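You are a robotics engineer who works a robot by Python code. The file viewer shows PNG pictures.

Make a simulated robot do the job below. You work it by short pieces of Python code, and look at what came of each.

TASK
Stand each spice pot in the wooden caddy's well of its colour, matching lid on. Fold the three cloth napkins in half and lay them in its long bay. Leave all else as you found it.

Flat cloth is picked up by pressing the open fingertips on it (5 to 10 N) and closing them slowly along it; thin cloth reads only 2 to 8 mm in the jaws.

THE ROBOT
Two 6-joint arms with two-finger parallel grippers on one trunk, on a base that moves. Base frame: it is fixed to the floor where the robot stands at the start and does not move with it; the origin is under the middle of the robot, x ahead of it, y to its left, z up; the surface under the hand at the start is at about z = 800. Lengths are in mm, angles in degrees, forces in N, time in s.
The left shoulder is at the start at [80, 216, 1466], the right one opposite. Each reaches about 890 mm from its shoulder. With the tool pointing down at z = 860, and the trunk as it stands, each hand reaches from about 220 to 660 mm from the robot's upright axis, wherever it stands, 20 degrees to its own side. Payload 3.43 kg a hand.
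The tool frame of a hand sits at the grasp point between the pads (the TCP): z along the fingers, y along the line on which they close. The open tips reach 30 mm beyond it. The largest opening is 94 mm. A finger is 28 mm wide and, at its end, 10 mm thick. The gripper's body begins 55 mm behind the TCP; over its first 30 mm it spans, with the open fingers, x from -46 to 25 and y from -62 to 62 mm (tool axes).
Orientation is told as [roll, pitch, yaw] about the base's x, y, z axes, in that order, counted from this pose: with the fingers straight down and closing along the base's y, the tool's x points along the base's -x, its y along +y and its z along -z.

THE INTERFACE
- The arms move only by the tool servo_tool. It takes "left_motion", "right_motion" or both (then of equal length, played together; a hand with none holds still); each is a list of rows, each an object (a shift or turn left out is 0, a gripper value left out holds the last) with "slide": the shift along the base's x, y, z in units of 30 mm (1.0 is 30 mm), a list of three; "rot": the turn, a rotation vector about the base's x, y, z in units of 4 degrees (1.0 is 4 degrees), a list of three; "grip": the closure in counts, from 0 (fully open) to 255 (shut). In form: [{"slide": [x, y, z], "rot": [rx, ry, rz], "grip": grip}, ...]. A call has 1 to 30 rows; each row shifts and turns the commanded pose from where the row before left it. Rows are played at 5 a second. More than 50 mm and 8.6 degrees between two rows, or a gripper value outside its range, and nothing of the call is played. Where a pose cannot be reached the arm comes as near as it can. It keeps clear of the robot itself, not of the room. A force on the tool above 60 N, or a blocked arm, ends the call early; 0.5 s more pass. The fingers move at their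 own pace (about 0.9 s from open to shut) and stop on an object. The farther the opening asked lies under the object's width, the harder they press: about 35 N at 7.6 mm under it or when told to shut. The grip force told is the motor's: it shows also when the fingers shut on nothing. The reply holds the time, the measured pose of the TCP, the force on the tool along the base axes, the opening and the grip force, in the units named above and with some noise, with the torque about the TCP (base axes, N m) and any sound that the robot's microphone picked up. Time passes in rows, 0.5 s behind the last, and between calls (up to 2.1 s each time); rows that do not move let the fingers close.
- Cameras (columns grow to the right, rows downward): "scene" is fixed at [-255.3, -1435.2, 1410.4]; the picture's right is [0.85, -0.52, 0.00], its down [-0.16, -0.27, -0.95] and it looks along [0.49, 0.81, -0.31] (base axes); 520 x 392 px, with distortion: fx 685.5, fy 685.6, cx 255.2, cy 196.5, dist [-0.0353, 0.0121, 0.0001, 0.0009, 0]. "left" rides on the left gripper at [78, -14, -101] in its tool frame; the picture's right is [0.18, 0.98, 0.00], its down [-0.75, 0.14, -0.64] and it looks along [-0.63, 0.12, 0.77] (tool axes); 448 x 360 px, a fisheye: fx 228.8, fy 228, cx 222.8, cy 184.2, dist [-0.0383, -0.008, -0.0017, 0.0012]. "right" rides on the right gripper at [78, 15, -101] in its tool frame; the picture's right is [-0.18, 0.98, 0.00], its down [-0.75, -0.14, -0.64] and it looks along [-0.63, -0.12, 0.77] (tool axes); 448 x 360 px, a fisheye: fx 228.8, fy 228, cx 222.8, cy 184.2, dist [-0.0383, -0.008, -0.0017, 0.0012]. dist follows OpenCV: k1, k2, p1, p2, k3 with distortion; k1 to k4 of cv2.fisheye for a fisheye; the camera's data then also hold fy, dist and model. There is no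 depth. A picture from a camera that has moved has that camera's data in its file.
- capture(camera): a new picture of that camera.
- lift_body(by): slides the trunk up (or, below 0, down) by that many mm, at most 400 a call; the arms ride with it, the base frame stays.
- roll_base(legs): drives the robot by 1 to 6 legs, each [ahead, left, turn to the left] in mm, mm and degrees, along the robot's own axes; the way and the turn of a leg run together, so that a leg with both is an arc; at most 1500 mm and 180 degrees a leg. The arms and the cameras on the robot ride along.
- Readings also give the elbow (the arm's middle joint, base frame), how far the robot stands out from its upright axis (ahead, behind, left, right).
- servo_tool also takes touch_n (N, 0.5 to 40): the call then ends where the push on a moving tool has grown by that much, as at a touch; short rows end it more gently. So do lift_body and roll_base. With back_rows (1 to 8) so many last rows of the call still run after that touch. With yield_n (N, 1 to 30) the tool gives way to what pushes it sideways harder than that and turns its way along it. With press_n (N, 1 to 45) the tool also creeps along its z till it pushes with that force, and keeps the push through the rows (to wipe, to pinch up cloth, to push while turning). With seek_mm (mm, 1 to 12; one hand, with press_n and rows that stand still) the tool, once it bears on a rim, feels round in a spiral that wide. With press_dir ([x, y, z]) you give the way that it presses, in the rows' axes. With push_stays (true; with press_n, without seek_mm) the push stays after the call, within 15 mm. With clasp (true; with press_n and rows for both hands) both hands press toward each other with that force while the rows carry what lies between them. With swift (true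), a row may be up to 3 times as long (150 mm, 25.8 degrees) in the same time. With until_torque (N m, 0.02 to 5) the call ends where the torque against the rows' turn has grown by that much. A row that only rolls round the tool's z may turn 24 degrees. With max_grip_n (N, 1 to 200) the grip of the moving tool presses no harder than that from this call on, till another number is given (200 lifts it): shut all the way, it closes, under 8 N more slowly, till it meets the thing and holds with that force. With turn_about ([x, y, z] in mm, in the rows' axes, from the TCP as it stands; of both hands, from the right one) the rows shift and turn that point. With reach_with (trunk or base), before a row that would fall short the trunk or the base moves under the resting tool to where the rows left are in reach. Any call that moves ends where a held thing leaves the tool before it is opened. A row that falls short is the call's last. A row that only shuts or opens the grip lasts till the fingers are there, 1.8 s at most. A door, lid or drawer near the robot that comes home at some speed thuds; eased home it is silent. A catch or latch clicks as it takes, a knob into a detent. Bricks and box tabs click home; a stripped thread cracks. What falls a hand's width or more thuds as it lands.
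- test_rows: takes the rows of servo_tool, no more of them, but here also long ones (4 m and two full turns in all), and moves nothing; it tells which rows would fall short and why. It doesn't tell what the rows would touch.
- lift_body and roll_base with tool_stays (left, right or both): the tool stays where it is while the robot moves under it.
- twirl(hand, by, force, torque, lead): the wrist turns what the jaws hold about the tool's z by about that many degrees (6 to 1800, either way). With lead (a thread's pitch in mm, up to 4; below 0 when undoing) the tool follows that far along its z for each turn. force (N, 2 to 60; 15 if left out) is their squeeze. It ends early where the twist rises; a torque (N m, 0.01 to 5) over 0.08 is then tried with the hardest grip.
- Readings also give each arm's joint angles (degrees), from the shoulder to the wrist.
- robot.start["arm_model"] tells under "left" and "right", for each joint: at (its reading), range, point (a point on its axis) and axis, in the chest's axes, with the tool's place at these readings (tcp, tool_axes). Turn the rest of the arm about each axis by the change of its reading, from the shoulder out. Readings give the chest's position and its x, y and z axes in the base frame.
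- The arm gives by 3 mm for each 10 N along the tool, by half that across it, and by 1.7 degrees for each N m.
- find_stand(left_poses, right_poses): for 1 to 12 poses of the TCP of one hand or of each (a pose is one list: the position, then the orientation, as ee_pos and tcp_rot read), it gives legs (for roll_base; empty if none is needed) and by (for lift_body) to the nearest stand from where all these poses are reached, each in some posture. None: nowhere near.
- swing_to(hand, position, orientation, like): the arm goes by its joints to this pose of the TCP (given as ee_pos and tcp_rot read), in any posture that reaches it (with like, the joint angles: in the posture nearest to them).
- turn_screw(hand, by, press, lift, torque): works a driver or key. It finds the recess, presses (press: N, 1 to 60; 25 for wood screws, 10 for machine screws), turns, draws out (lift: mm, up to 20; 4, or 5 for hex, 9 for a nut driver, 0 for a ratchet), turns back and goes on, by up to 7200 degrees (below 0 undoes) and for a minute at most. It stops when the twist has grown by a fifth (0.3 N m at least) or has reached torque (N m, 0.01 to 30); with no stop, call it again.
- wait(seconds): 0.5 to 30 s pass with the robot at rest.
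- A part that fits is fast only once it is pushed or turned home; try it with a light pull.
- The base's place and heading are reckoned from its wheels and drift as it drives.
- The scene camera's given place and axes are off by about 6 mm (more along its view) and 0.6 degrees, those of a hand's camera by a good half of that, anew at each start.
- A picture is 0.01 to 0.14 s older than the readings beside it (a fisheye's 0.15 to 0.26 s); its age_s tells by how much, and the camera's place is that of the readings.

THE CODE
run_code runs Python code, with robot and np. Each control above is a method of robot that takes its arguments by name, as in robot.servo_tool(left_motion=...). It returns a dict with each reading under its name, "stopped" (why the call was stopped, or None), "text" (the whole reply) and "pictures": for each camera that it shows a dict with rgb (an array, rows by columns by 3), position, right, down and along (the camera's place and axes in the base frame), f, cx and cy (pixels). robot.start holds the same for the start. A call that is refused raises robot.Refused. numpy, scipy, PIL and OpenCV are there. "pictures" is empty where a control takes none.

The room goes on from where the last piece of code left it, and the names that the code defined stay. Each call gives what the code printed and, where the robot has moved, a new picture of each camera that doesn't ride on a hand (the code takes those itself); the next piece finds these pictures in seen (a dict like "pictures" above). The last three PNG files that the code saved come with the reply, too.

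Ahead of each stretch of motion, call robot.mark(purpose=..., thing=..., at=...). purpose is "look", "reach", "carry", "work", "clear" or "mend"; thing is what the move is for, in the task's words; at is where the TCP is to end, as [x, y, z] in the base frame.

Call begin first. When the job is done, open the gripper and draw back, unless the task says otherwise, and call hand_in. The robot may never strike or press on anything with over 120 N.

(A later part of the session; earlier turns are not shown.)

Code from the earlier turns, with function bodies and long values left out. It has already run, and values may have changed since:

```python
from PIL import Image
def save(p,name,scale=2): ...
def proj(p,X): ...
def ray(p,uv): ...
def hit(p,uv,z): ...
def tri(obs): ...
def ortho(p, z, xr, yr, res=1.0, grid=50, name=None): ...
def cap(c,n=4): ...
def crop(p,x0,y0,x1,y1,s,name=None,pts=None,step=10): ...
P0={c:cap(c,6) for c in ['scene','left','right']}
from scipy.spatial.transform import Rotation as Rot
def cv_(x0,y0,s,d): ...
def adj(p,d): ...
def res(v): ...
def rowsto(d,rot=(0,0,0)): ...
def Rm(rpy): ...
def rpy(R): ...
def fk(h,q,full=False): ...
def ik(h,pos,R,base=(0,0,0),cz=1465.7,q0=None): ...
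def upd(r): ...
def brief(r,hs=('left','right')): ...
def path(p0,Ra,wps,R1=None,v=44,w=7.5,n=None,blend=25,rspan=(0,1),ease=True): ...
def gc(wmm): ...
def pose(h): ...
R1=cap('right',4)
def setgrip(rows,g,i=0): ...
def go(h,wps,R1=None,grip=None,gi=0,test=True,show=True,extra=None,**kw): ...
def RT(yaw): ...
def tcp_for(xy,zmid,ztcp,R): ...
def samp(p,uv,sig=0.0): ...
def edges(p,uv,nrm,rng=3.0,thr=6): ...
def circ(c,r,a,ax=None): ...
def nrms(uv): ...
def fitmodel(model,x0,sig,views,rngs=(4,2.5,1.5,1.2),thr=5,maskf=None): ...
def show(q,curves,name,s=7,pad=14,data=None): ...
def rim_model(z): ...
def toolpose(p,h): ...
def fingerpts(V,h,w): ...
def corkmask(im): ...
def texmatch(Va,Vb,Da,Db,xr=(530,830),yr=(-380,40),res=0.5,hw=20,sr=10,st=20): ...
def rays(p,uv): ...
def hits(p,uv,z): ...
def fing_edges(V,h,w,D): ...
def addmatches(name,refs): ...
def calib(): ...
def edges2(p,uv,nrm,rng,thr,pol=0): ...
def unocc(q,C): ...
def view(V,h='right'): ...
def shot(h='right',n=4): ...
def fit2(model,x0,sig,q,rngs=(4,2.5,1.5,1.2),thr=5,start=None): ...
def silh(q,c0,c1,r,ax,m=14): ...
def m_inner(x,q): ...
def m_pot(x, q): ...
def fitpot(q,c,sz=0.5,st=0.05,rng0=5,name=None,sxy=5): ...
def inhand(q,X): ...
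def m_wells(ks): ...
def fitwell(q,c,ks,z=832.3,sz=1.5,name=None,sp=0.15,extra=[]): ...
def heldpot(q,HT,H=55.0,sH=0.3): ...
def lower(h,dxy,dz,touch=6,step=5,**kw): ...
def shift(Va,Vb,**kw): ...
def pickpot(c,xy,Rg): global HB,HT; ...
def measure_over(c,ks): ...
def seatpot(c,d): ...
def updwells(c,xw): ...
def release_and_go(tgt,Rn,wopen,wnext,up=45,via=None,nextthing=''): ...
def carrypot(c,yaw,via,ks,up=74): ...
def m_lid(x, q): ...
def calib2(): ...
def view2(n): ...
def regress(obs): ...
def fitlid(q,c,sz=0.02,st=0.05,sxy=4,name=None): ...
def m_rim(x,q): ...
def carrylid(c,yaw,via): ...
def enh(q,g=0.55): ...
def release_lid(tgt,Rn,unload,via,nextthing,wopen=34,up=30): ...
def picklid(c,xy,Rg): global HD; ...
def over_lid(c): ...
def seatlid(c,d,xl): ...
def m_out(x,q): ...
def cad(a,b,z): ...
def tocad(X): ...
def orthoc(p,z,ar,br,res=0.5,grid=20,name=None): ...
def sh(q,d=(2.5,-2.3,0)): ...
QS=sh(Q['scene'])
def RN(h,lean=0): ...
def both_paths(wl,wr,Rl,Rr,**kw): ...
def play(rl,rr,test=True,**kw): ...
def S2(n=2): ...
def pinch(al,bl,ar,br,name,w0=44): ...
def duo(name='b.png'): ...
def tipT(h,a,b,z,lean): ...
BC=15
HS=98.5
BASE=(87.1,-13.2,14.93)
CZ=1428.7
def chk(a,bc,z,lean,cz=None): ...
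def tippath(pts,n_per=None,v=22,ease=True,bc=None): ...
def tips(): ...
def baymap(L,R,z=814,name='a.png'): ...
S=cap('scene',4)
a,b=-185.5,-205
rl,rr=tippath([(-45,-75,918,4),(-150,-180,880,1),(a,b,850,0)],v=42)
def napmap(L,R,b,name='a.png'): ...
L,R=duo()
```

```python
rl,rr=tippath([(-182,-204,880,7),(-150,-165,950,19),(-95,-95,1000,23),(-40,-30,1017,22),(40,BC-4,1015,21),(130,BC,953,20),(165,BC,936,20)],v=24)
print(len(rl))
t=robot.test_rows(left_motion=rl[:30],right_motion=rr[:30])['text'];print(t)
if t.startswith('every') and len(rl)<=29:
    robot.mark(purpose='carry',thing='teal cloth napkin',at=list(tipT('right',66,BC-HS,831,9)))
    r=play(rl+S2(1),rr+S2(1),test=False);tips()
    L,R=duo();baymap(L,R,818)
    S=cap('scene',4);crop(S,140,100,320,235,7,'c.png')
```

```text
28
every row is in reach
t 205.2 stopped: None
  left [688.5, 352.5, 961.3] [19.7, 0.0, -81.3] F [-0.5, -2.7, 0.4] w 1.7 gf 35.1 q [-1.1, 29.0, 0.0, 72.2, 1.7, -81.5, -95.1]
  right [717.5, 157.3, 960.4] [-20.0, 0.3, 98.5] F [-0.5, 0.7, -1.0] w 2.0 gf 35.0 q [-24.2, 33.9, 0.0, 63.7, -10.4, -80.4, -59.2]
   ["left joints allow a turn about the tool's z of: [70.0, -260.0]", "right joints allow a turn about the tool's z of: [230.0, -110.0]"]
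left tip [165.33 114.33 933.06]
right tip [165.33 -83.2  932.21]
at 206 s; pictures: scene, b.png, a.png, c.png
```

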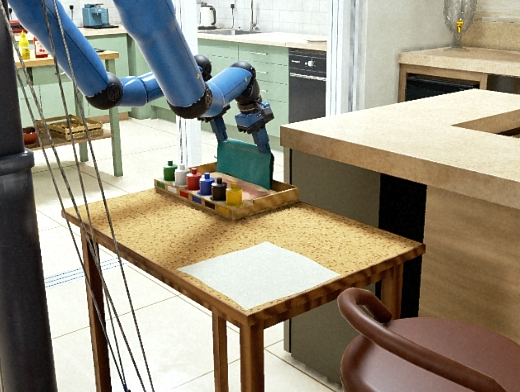

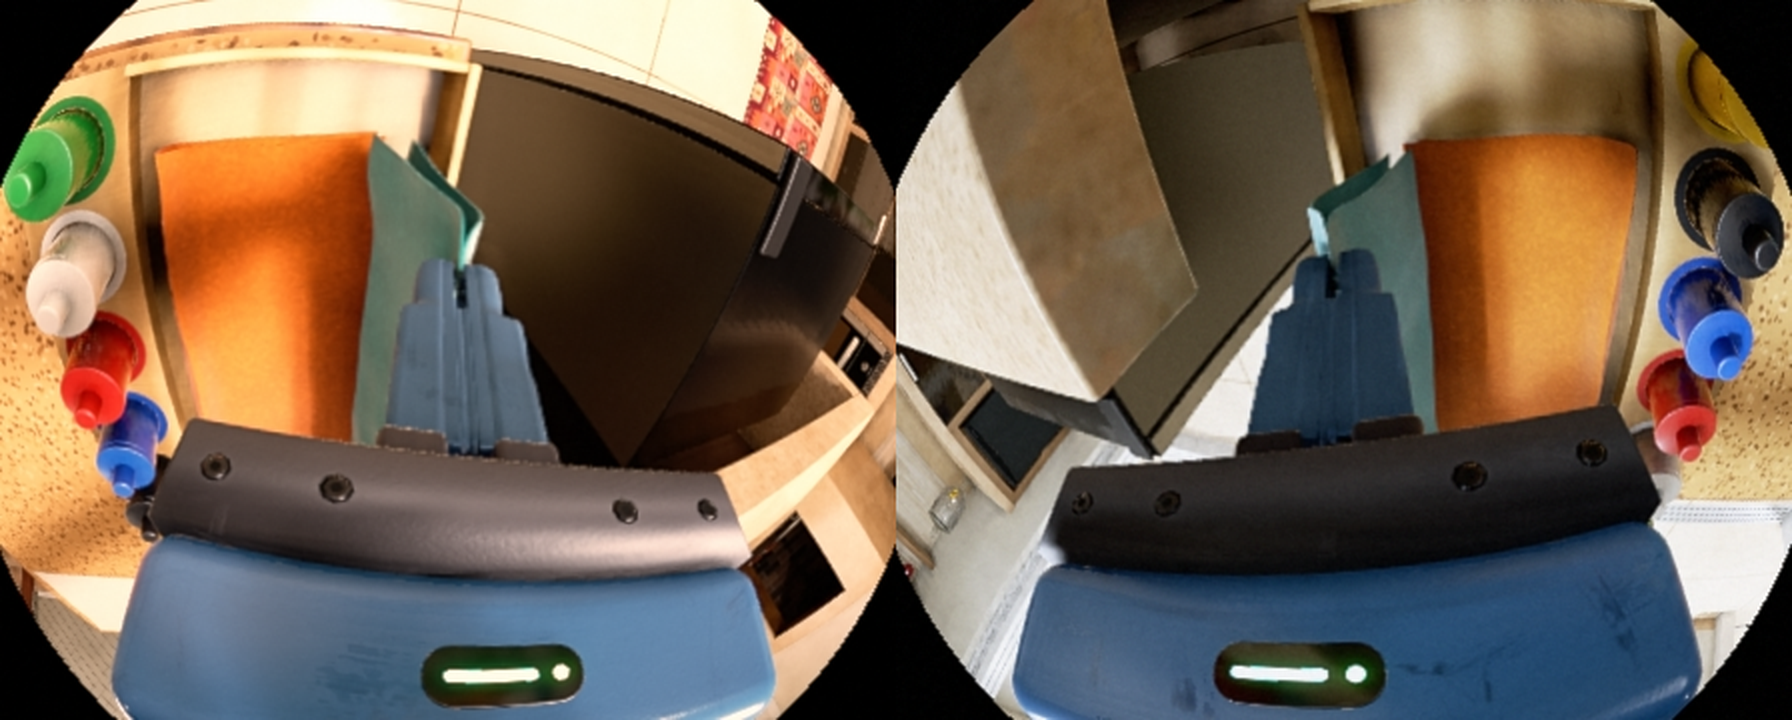

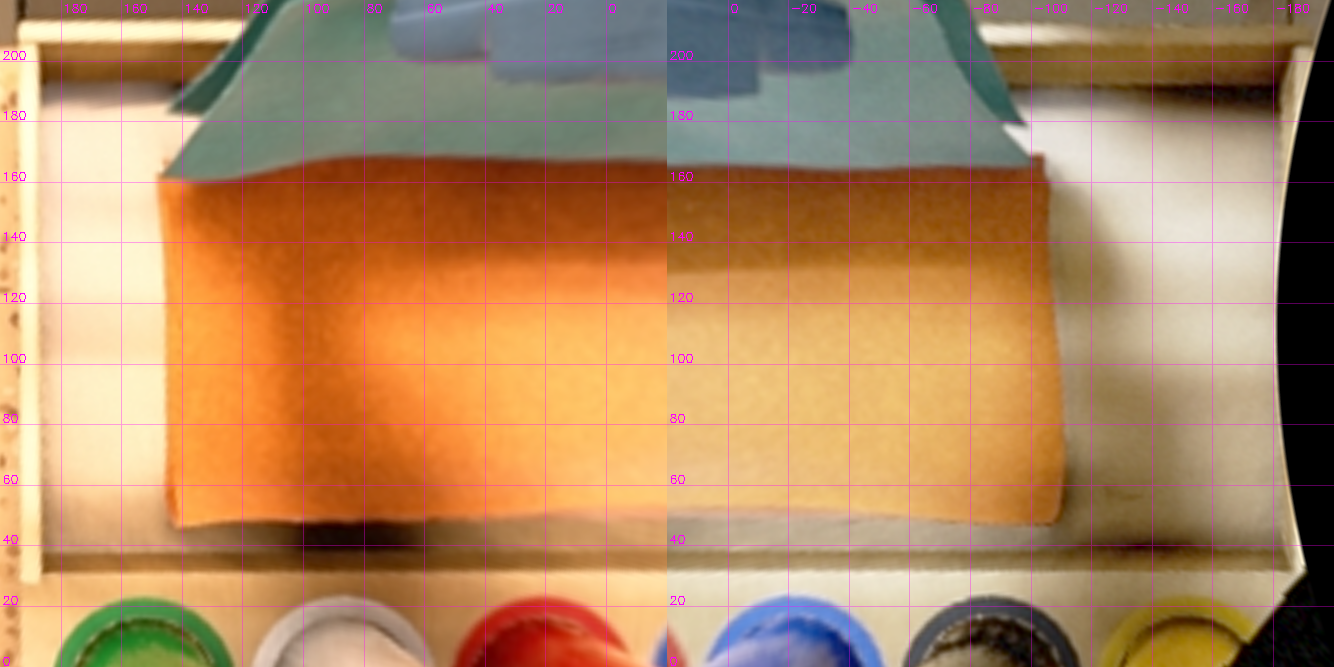

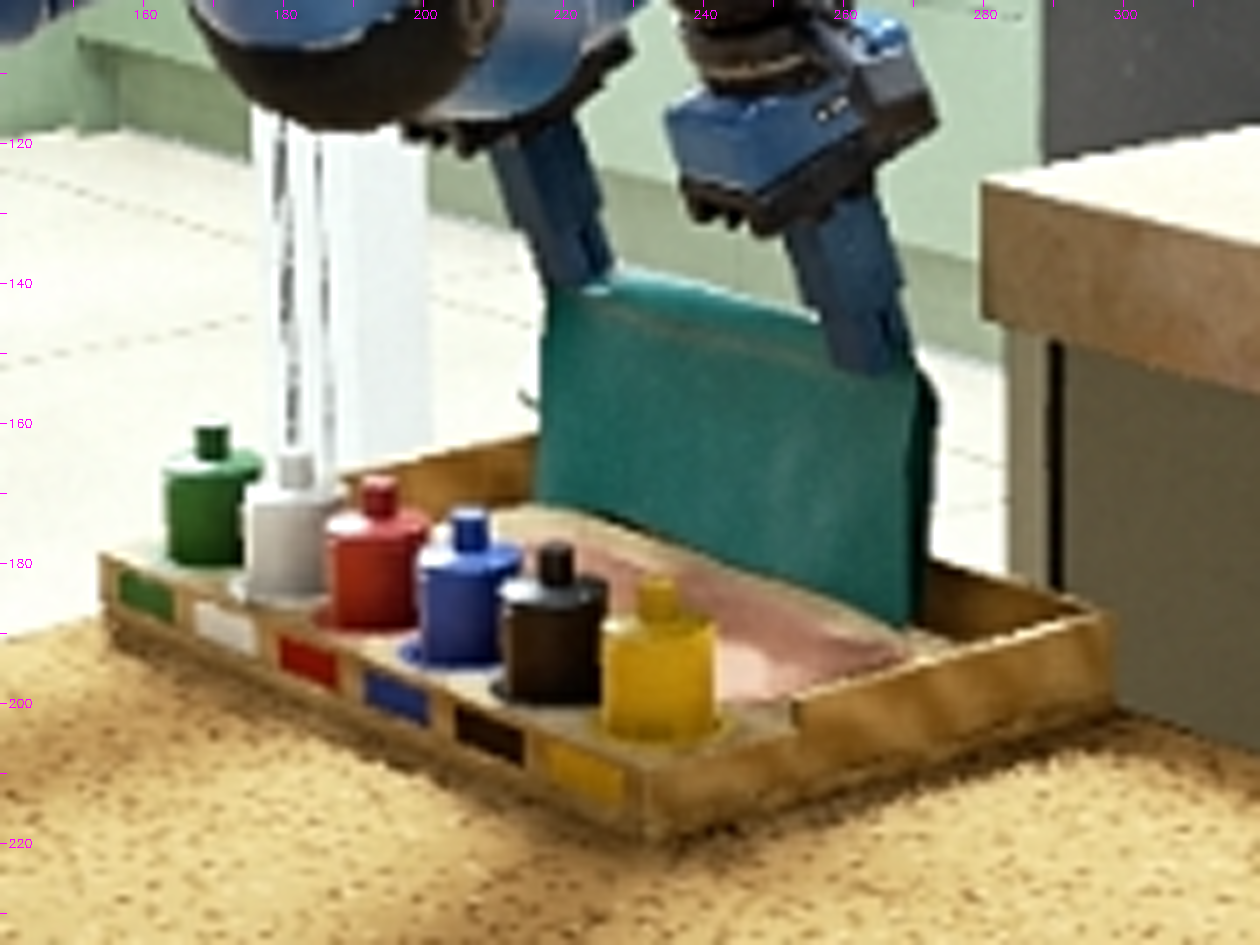

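```python
rl,rr=tippath([(168,BC,926,20),(152,BC,919,20),(130,BC,903,20),(115,BC,887,20)],v=10)
r=play(rl+S2(1),rr+S2(1));tips()
L,R=duo();baymap(L,R,817)
```

```text
t 208.3 stopped: None
  left [638.7, 344.2, 915.0] [20.1, -0.3, -81.8] F [2.8, -0.9, 3.1] w 1.7 gf 34.7 q [-0.3, 19.5, 0.0, 78.7, 2.6, -78.2, -96.4]
  right [667.8, 149.0, 915.3] [-19.6, -0.1, 98.5] F [0.1, 1.0, -1.2] w 2.0 gf 34.9 q [-26.9, 25.6, 0.0, 69.4, -10.8, -78.5, -56.1]
   ["left joints allow a turn about the tool's z of: [70.0, -260.0]", "right joints allow a turn about the tool's z of: [220.0, -110.0]"]
left tip [115.05 113.24 886.83]
right tip [114.75 -83.87 887.04]
at 208 s; pictures: scene, b.png, a.png
```

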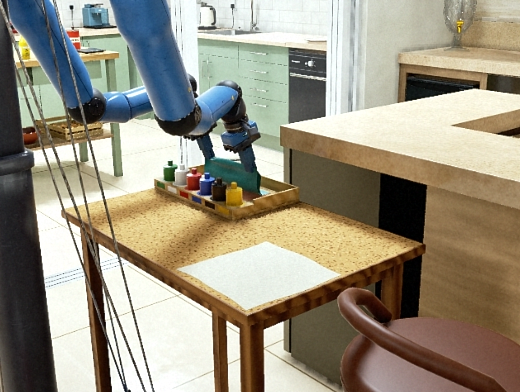

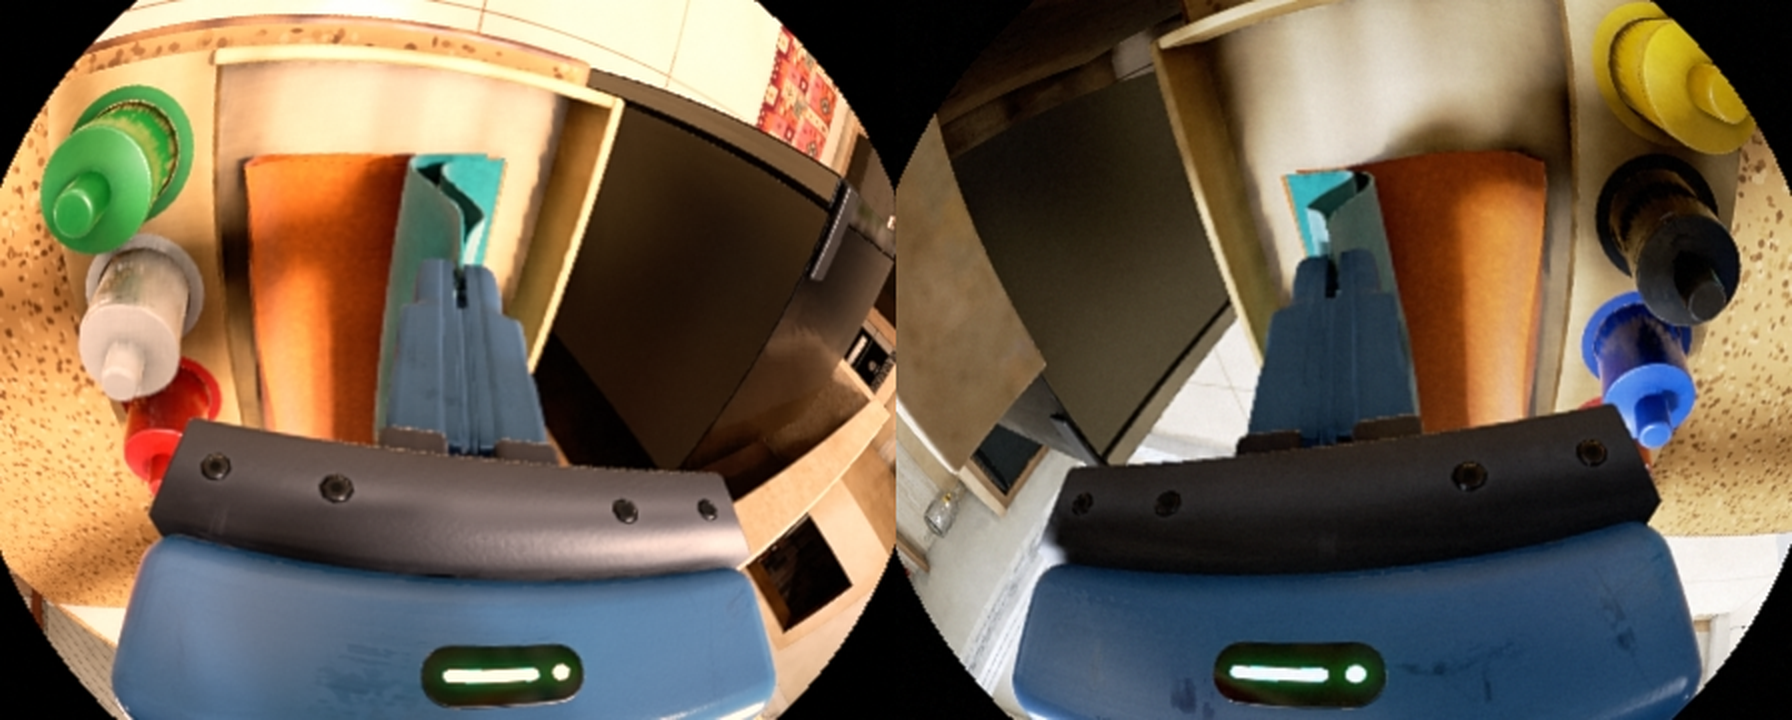

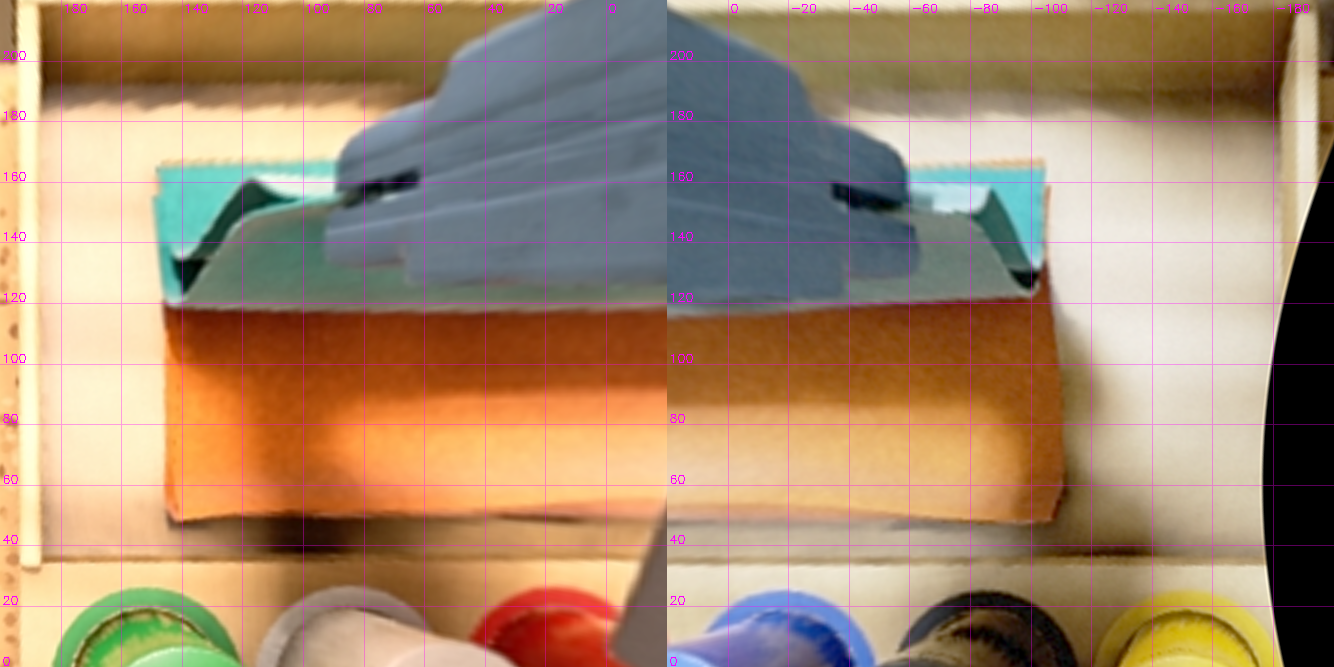

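```python
def finish_lay(name,dz,aend):
    rl,rr=tippath([(90,BC,859+dz,17),(aend+9,BC,838+dz,12),(aend,BC,827+dz,9)],v=12)
    r=play(rl,rr);tips()
    robot.mark(purpose='clear',thing=name+' cloth napkin',at=list(tipT('right',55,BC-HS,925,5)))
    rl,rr=tippath([(aend-2,BC,850+dz,6),(aend-2,BC,890,5),(55,BC,925,5)],v=25)
    r=play([{'grip':gc(15)}]+rl+S2(1),[{'grip':gc(15)}]+rr+S2(1));tips()
finish_lay('teal',5,61.5)
L,R=duo();baymap(L,R,818)
S=cap('scene',4);crop(S,140,140,320,235,7,'c.png')
```

```text
t 210.7 stopped: None
  left [590.5, 337.1, 861.0] [9.1, 0.3, -81.6] F [1.1, -1.9, 0.3] w 1.7 gf 34.9 q [-0.5, 17.9, 0.0, 73.1, 0.7, -81.9, -96.0]
  right [619.8, 142.4, 861.5] [-9.6, 0.2, 98.2] F [0.2, -0.6, -0.5] w 2.0 gf 35.0 q [-27.9, 24.4, 0.0, 63.2, -5.7, -79.8, -54.8]
   ["left joints allow a turn about the tool's z of: [70.0, -260.0]", "right joints allow a turn about the tool's z of: [220.0, -110.0]"]
left tip [ 60.76 113.68 831.38]
right tip [ 61.24 -83.48 831.92]
t 213.4 stopped: None
  left [587.1, 337.2, 955.4] [4.8, 0.3, -81.6] F [-0.2, 0.5, -0.5] w 14.9 gf 0.1 q [-0.6, 20.5, 0.0, 86.5, 0.2, -102.2, -95.9]
  right [616.2, 141.7, 954.6] [-4.7, 0.2, 98.7] F [-0.4, -0.3, -1.7] w 14.9 gf 0.0 q [-27.0, 26.1, 0.0, 77.6, -2.8, -99.9, -57.3]
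   ["left joints allow a turn about the tool's z of: [70.0, -260.0]", "right joints allow a turn about the tool's z of: [230.0, -110.0]"]
left tip [ 55.18 114.29 925.51]
right tip [ 55.03 -83.61 924.7 ]
at 213 s; pictures: scene, b.png, a.png, c.png
```

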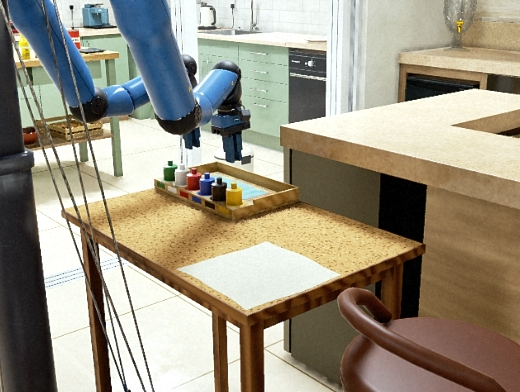

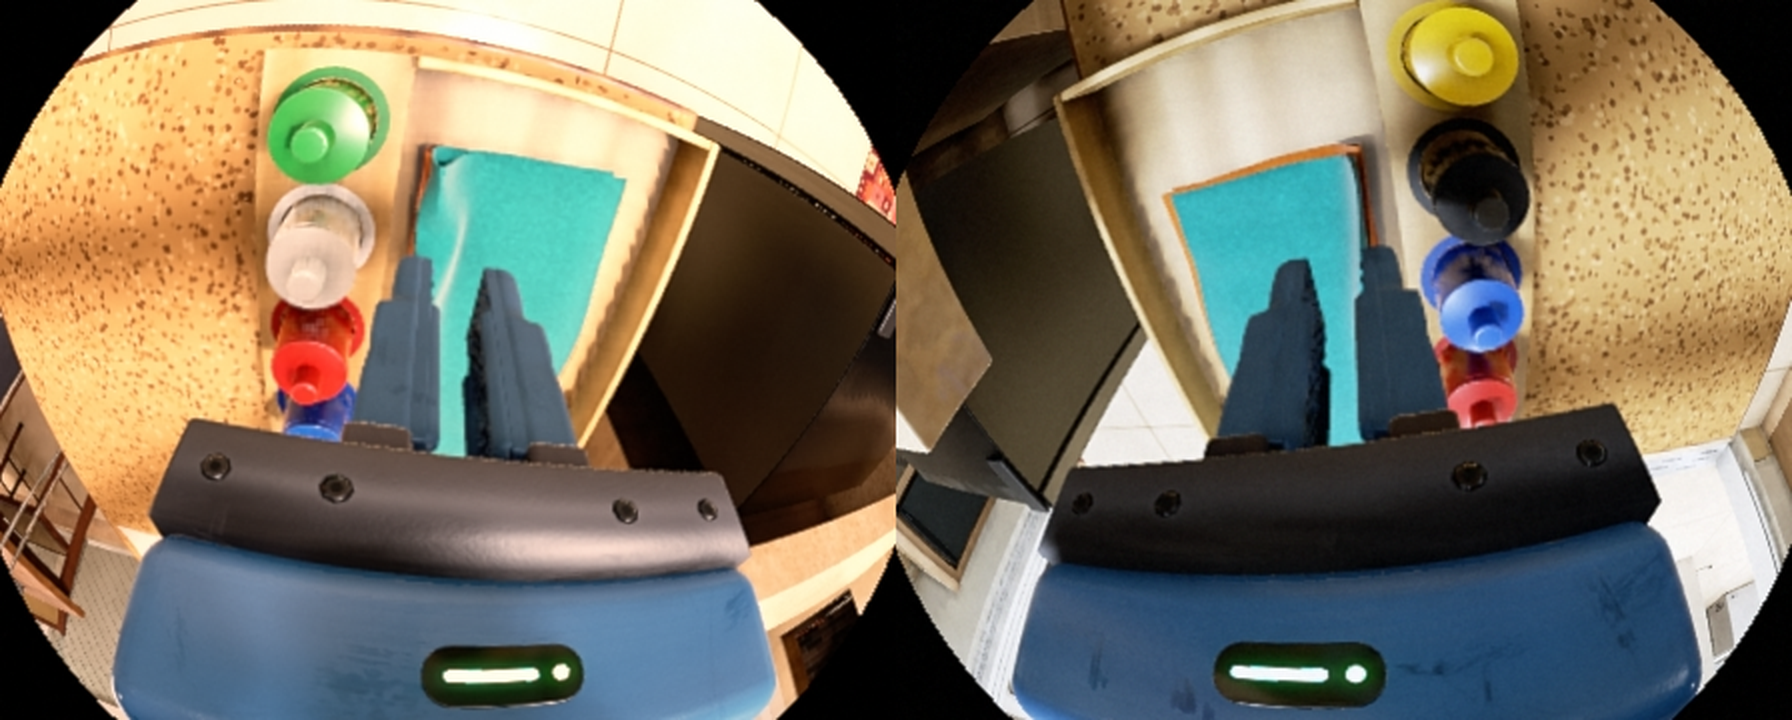

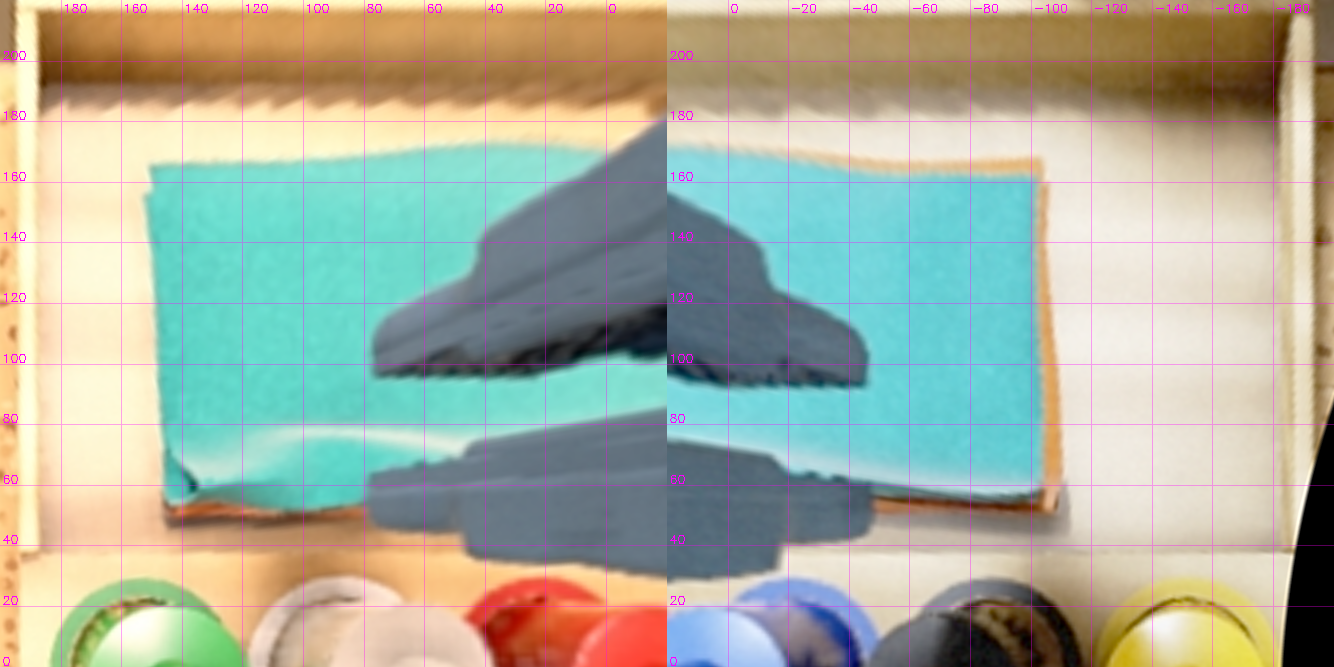

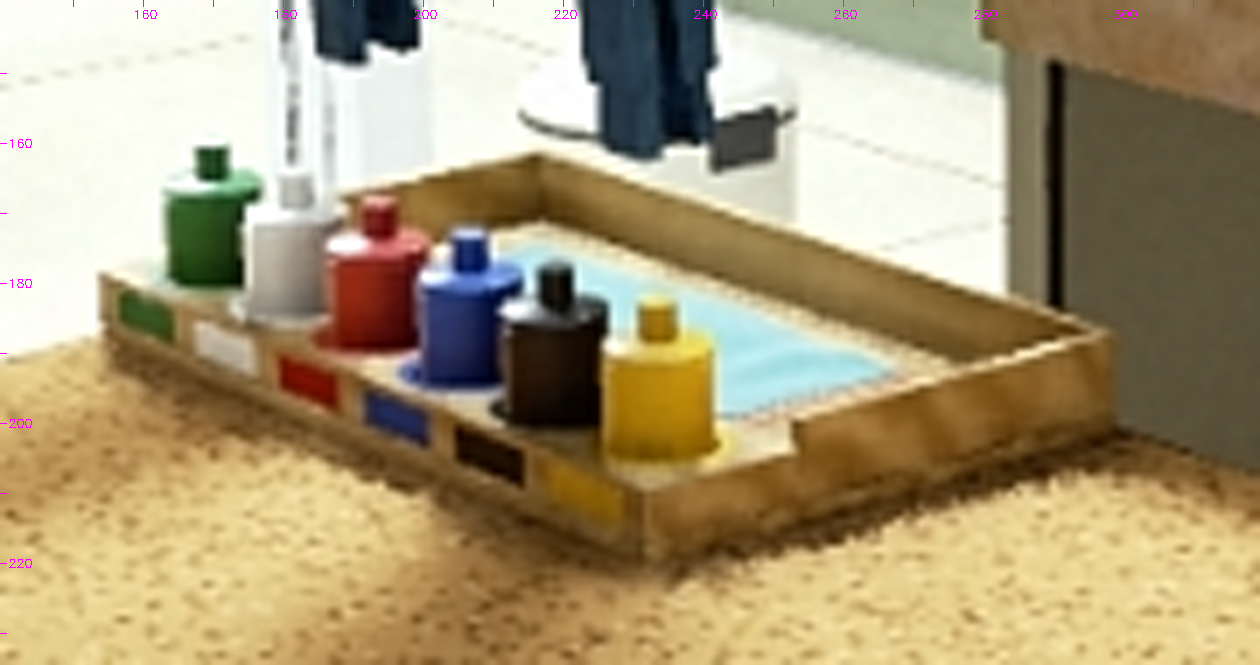

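```python
L=shot('left',8);R=shot('right',8)
Image.fromarray(np.hstack([crop(enh(L,1.3),195,60,265,170,9),crop(enh(R,1.0),195,60,265,170,9)])).save('b.png')
S=cap('scene',10);crop(S,185,165,275,215,15,'c.png')
```

```text
at 213 s; pictures: b.png, c.png
```

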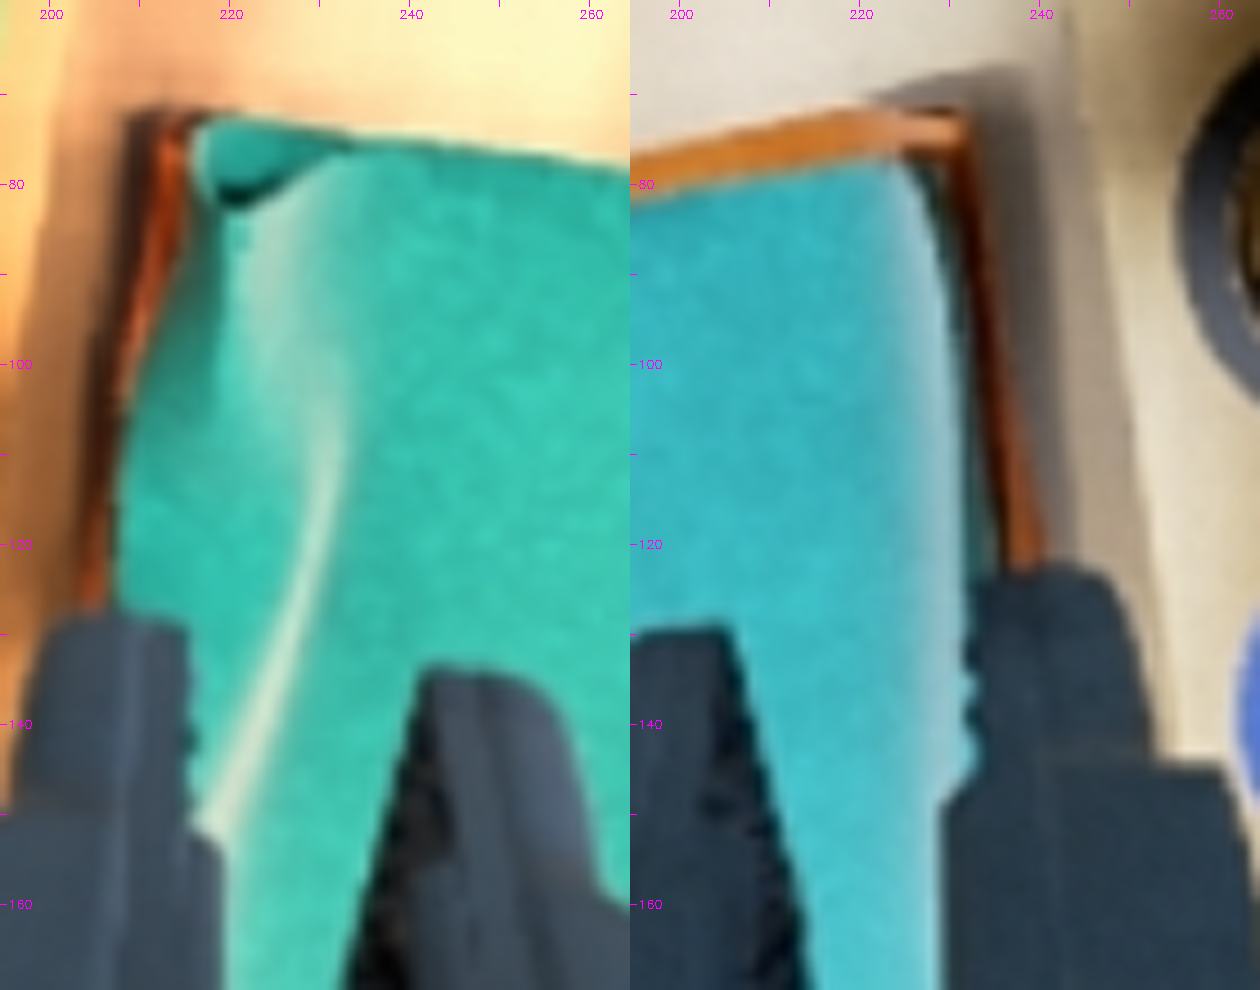

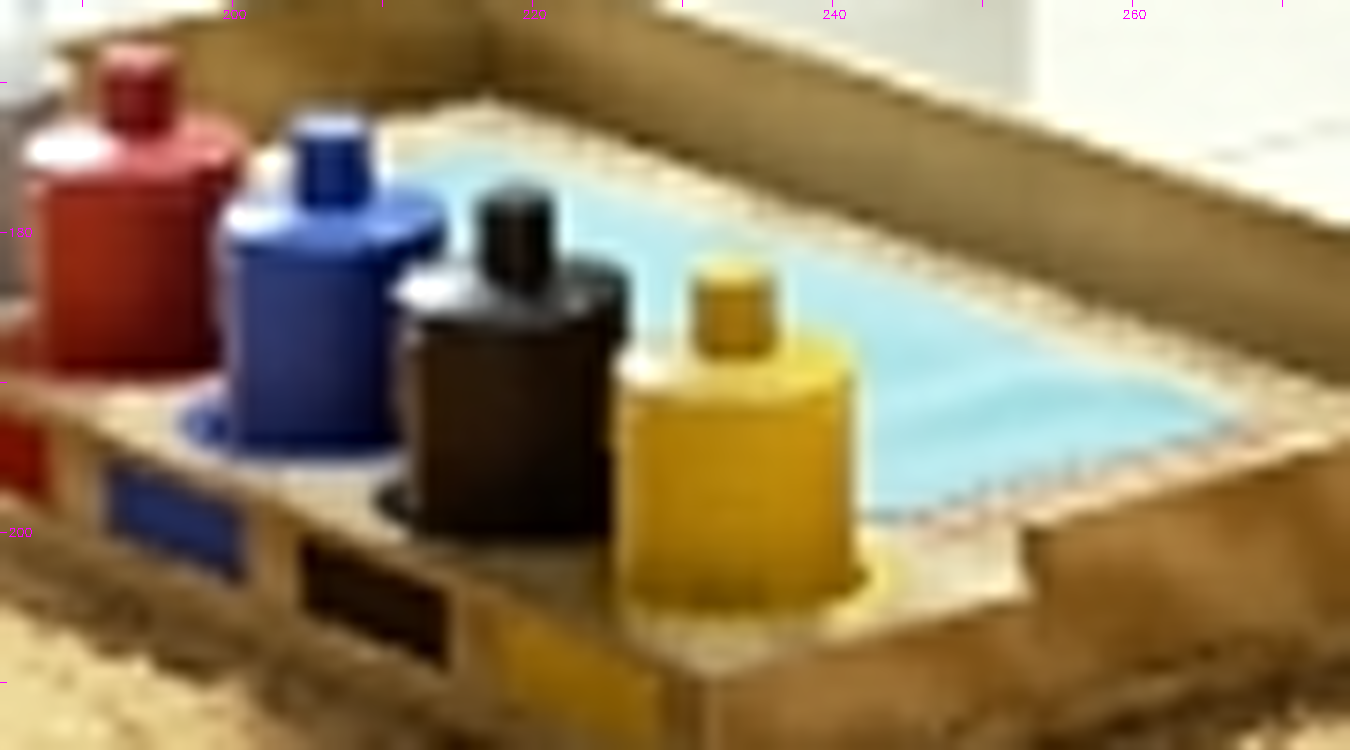

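```python
# top of the stool's back rest, near end
for z in (780,820,860,900):
    print(z,'scene',[tocad(hit(QS,uv,z))[:2] for uv in [(340,300),(352,289),(370,296),(392,316)]],'R1',[tocad(hit(view(R1),np.array(uv)/3,z))[:2] for uv in [(225,305),(170,230),(75,165)]],'P0',[tocad(hit(view(P0['right']),np.array(uv)/3,z))[:2] for uv in [(350,500),(250,455),(130,440)]])
a,b=-184.5,-472.5
rl,rr=tippath([(-45,-130,918,4),(-150,-390,885,1),(a,b,850,0)],v=44)
rl[1]['grip']=gc(44);rr[1]['grip']=gc(44)
print(len(rl),robot.test_rows(left_motion=rl,right_motion=rr)['text'])
```

```text
780 scene [array([-121.32, -655.06]), array([ -65.83, -636.2 ]), array([ -62.11, -682.54]), array([ -94.95, -767.6 ])] R1 [array([ -40.93, -660.6 ]), array([ -95.55, -685.79]), array([-168.54, -756.87])] P0 [array([-128.17, -732.52]), array([-183.17, -780.22]), array([-237.93, -873.54])]
820 scene [array([-179.65, -709.69]), array([-127.68, -692.02]), array([-124.2 , -735.43]), array([-154.96, -815.09])] R1 [array([ -49.43, -628.47]), array([ -96.89, -650.35]), array([-160.3, -712.1])] P0 [array([-146.82, -699.53]), array([-194.61, -740.99]), array([-242.2 , -822.09])]
860 scene [array([-237.98, -764.32]), array([-189.53, -747.84]), array([-186.28, -788.31]), array([-214.96, -862.57])] R1 [array([ -57.93, -596.34]), array([ -98.22, -614.91]), array([-152.06, -667.34])] P0 [array([-165.46, -666.54]), array([-206.05, -701.75]), array([-246.47, -770.64])]
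900 scene [array([-296.32, -818.95]), array([-251.38, -803.67]), array([-248.37, -841.2 ]), array([-274.96, -910.06])] R1 [array([ -66.44, -564.2 ]), array([ -99.56, -579.48]), array([-143.82, -622.57])] P0 [array([-184.1 , -633.56]), array([-217.49, -662.52]), array([-250.74, -719.18])]
16 left hand would fall short: row 13, 14, 15, 16 (row 13: the arm would meet the robot's body; short by 41.0 mm and 0.0 degrees; no clear posture reaches the last pose from here; it does with the base 0.0 mm ahead and -300.0 to the left; with reach_with the robot looks for a place from which the rows are in reach)
at 213 s; pictures: scene
```

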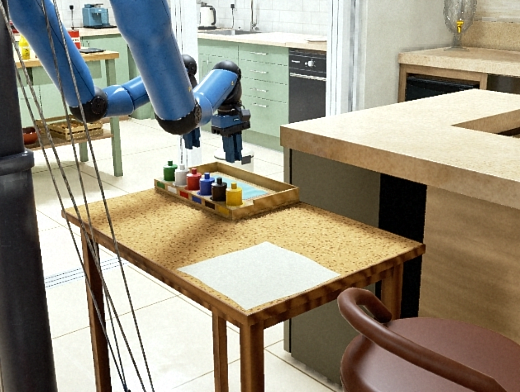

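```python
def hyp(nb,cz,poses):
    """test poses [(a,b,z,lean)] as if the base stood at nb and the chest at cz"""
    Rz=lambda d:Rot.from_euler('z',d,degrees=True).as_matrix()
    M=Rz(BASE[2]-nb[2]);out={}
    for h,sg in(('left',1),('right',-1)):
        p,Rr=pose(h);rows=[]
        for (a,b,z,ln) in poses:
            X=M@(tipT(h,a,b+sg*HS,z,ln)-[nb[0],nb[1],cz])+[BASE[0],BASE[1],CZ];Rn=M@RN(h,ln)
            rows.append({'slide':list((X-p)/30),'rot':list(np.degrees(Rot.from_matrix(Rn@Rr.T).as_rotvec())/4)});p,Rr=X,Rn
        out[h+'_motion']=rows
    return robot.test_rows(**out)['text'][:170]
pk=[(-150,-300,880,0),(a,b,850,0),(a,b,801,0)]
for nb in [BASE,(87,-13,10),(87,-13,7),(87,-13,4),(95,-40,10),(95,-40,7),(95,-60,12),(95,-80,15),(60,-13,15),(40,-13,12),(110,-70,9)]:
    print(nb,ik('left',tipT('left',a,b+HS,801,0),RN('left'),nb,CZ)[0],hyp(nb,CZ,pk))
```

```text
(87.1, -13.2, 14.93) [-66.  27.  53.   0. -81. -30.] left hand would fall short: row 2, 3 (row 2: the arm would meet the robot's body; short by 109.0 mm and 0.0 degrees; no clear posture reaches the last pose from here; it 
(87, -13, 10) [-63.  24.  58.   0. -83. -28.] left hand would fall short: row 2, 3 (row 2: the arm would meet the robot's body; short by 74.0 mm and 0.0 degrees; no clear posture reaches the last pose from here; it d
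(87, -13, 7) [-61.  22.  61.   0. -84. -28.] left hand would fall short: row 2, 3 (row 2: the arm would meet the robot's body; short by 50.0 mm and 0.0 degrees; no clear posture reaches the last pose from here; it d
(87, -13, 4) [-59.  21.  64.   0. -85. -27.] left hand would fall short: row 2, 3 (row 2: the arm would meet the robot's body; short by 25.0 mm and 0.0 degrees; no clear posture reaches the last pose from here; it d
(95, -40, 10) [-62.  19.  66.   0. -85. -30.] left hand would fall short: row 2, 3 (row 2: the arm would meet the robot's body; short by 56.0 mm and 0.0 degrees; no clear posture reaches the last pose from here; it d
(95, -40, 7) [-60.  17.  69.   0. -86. -29.] left hand would fall short: row 2, 3 (row 2: the arm would meet the robot's body; short by 33.0 mm and 0.0 degrees; no clear posture reaches the last pose from here; it d
(95, -60, 12) [-62.  17.  69.   0. -86. -32.] left hand would fall short: row 2, 3 (row 2: the arm would meet the robot's body; short by 50.0 mm and 0.0 degrees; no clear posture reaches the last pose from here; it d
(95, -80, 15) [-62.  16.  71.   0. -87. -35.] left hand would fall short: row 2, 3 (row 2: the arm would meet the robot's body; short by 50.0 mm and 0.0 degrees; no clear posture reaches the last pose from here; it d
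(60, -13, 15) [-64.  32.  46.   0. -78. -32.] left hand would fall short: row 2, 3 (row 2: the arm would meet the robot's body; short by 85.0 mm and 0.0 degrees; no clear posture reaches the last pose from here; it d
(40, -13, 12) [-60.  33.  44.   0. -77. -33.] left hand would fall short: row 2, 3 (row 2: the arm would meet the robot's body; short by 43.0 mm and 0.0 degrees; no clear posture reaches the last pose from here; it d
(110, -70, 9) [-60.  13.  76.   0. -88. -30.] left hand would fall short: row 2, 3 (row 2: the arm would meet the robot's body; short by 36.0 mm and 0.0 degrees; no clear posture reaches the last pose from here; it d
at 213 s; pictures: scene
```

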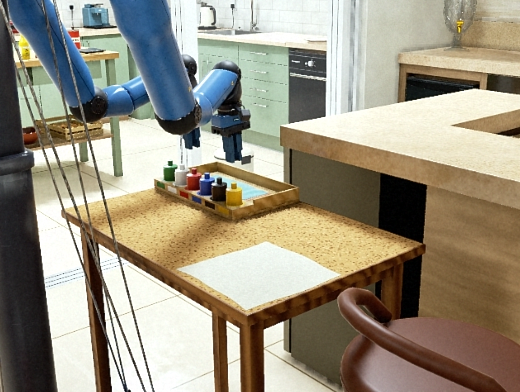

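```python
nb=(89,-35,-5);cz=1380
seq=[(-100,-350,900,0),(a,b,850,0),(a,b,801,0),(-182,-468,880,8),(-150,-400,945,20),(-95,-250,1000,25),(-40,-90,1017,25),(40,BC-10,1016,25),(135,BC,958,25),(172,BC,930,24),(115,BC,887,22),(72,BC,842,22),(60,BC,925,10)]
for s_ in seq:
    print(s_,[ (lambda o:(o[0].astype(int).tolist(),o[1]))(ik(h,tipT(h,s_[0],s_[1]+sg*HS,s_[2],s_[3]),RN(h,s_[3]),nb,cz)) for h,sg in(('left',1),('right',-1))])
print(hyp(nb,cz,seq))
```

```text
(-100, -350, 900, 0) [([-31, 5, 111, 0, -115, -46], 6.5), ([-7, 4, 112, 0, -115, -96], 7.0)]
(-184.5, -472.5, 850, 0) [([-51, 12, 94, 0, -106, -25], 0.0), ([16, -4, 113, 0, -109, -120], 0.0)]
(-184.5, -472.5, 801, 0) [([-51, 11, 86, 0, -97, -25], 0.0), ([16, -5, 105, 0, -100, -120], 0.0)]
(-182, -468, 880, 8) [([-55, 10, 101, -8, -108, -25], 0.0), ([18, -7, 121, 4, -107, -120], 0.0)]
(-150, -400, 945, 20) [([-53, 3, 121, -20, -114, -33], 0.0), ([7, -10, 135, 7, -105, -108], 0.0)]
(-95, -250, 1000, 25) [([-30, -8, 143, -19, -115, -58], 0.0), ([-26, -2, 136, -6, -110, -81], 0.0)]
(-40, -90, 1017, 25) [([13, -7, 146, 0, -114, -90], 0.0), ([-47, 16, 116, -15, -111, -64], 0.0)]
(40, 5, 1016, 25) [([30, 6, 130, 8, -112, -102], 0.0), ([-51, 32, 89, -15, -101, -58], 0.0)]
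(135, 15, 958, 25) [([28, 14, 107, 6, -97, -102], 0.0), ([-46, 44, 56, -13, -80, -57], 0.0)]
(172, 15, 930, 24) [([27, 19, 96, 5, -91, -102], 0.0), ([-44, 56, 30, -13, -65, -56], 0.0)]
(115, 15, 887, 22) [([28, 10, 101, 5, -89, -104], 0.0), ([-47, 43, 47, -12, -72, -55], 0.0)]
(72, 15, 842, 22) [([30, 2, 102, 6, -83, -106], 0.0), ([-49, 35, 53, -13, -71, -52], 0.0)]
(60, 15, 925, 10) [([28, 11, 109, 3, -110, -104], 0.0), ([-47, 41, 60, -6, -93, -57], 0.0)]
left hand would fall short: row 1, 7 (row 1: joint 5 at its end (1 is at the shoulder); short by 32.0 mm and 3.0 degrees; another posture of the arm reaches the last pose
at 213 s; pictures: scene
```

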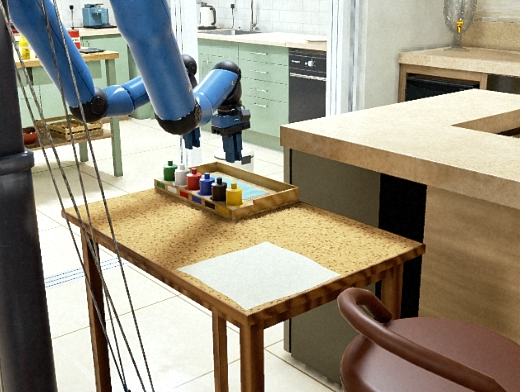

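```python
for nb,cz in [((89,-40,-6),1375)]:
    seq=[(-150,-440,855,0),(a,b,850,0),(a,b,801,0),(-178,-471,870,3),(-120,-455,935,14),(0,-400,962,20),(90,-290,970,22),(125,-120,968,23),(150,0,960,24),(172,BC,930,24),(115,BC,887,22),(72,BC,842,22),(60,BC,925,10)]
    for s_ in seq:
        print(s_,[ (lambda o:(o[0].astype(int).tolist(),o[1]))(ik(h,tipT(h,s_[0],s_[1]+sg*HS,s_[2],s_[3]),RN(h,s_[3]),nb,cz)) for h,sg in(('left',1),('right',-1))])
    print(hyp(nb,cz,[(0,-200,880,10)]+seq))
```

```text
(-150, -440, 855, 0) [([-44, 9, 100, 0, -109, -32], 0.0), ([7, 0, 111, 0, -111, -111], 0.0)]
(-184.5, -472.5, 850, 0) [([-50, 11, 97, 0, -107, -25], 0.0), ([14, -3, 113, 0, -110, -119], 0.0)]
(-184.5, -472.5, 801, 0) [([-50, 10, 89, 0, -99, -25], 0.0), ([14, -4, 105, 0, -101, -119], 0.0)]
(-178, -471, 870, 3) [([-51, 11, 100, -3, -110, -26], 0.0), ([14, -3, 117, 2, -111, -118], 0.0)]
(-120, -455, 935, 14) [([-48, 13, 109, -14, -114, -34], 0.0), ([11, 1, 123, 6, -112, -112], 0.0)]
(0, -400, 962, 20) [([-33, 16, 108, -15, -109, -50], 0.0), ([-2, 13, 112, 4, -105, -100], 0.0)]
(90, -290, 970, 22) [([-14, 16, 109, -10, -105, -66], 0.0), ([-18, 24, 96, -1, -98, -87], 0.0)]
(125, -120, 968, 23) [([11, 13, 112, -1, -102, -87], 0.0), ([-36, 34, 78, -8, -91, -71], 0.0)]
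(150, 0, 960, 24) [([27, 17, 105, 5, -98, -101], 0.0), ([-45, 48, 51, -12, -78, -59], 0.0)]
(172, 15, 930, 24) [([28, 19, 96, 6, -92, -103], 0.0), ([-46, 59, 23, -14, -62, -55], 0.0)]
(115, 15, 887, 22) [([30, 10, 102, 6, -90, -105], 0.0), ([-48, 45, 45, -13, -71, -54], 0.0)]
(72, 15, 842, 22) [([32, 2, 103, 7, -84, -107], 0.0), ([-50, 37, 51, -13, -70, -52], 0.0)]
(60, 15, 925, 10) [([30, 11, 109, 3, -111, -105], 0.0), ([-48, 43, 58, -6, -92, -57], 0.0)]
every row is in reach
at 213 s; pictures: scene
```

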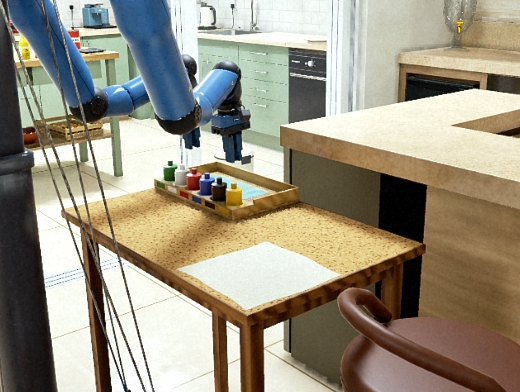

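```python
robot.mark(purpose='reach',thing='white cloth napkin',at=list(cad(a,b-HS,832)))
r=upd(robot.roll_base(legs=[[0,-20,-19.5]]));brief(r);print(r['robot x, y, heading'],r['chest position'],r['chest axes'])
L,R=duo('c.png');LB,RB=L,R
rl,rr=both_paths([tipT('left',-60,-300,915,0),tipT('left',a,b+HS,903,0)],[tipT('right',-60,-470,915,0),tipT('right',a,b-HS,903,0)],RN('left'),RN('right'),blend=120)
rl[1]['grip']=gc(44);rr[1]['grip']=gc(44)
print(len(rl),robot.test_rows(left_motion=rl,right_motion=rr)['text'])
baymap(L,R,818)
```

```text
t 215.4 stopped: None
  left [677.4, 129.5, 955.1] [4.9, 0.1, -100.5] F [0.1, 0.4, 1.3] w 14.9 gf 0.0 q [-0.6, 20.5, 0.0, 86.5, 0.4, -102.1, -95.4]
  right [639.4, -64.7, 954.4] [-4.7, 0.0, 79.2] F [-0.1, -1.2, -1.0] w 14.9 gf 0.2 q [-26.9, 26.0, 0.0, 77.8, -2.6, -99.9, -57.3]
[90.9, -36.4, -4.8] [89.3, -34.4, 1428.7] [[0.9969, -0.079, -0.0003], [0.079, 0.9969, 0.0006], [0.0003, -0.0006, 1.0]]
12 every row is in reach
at 215 s; pictures: scene, c.png, a.png
```

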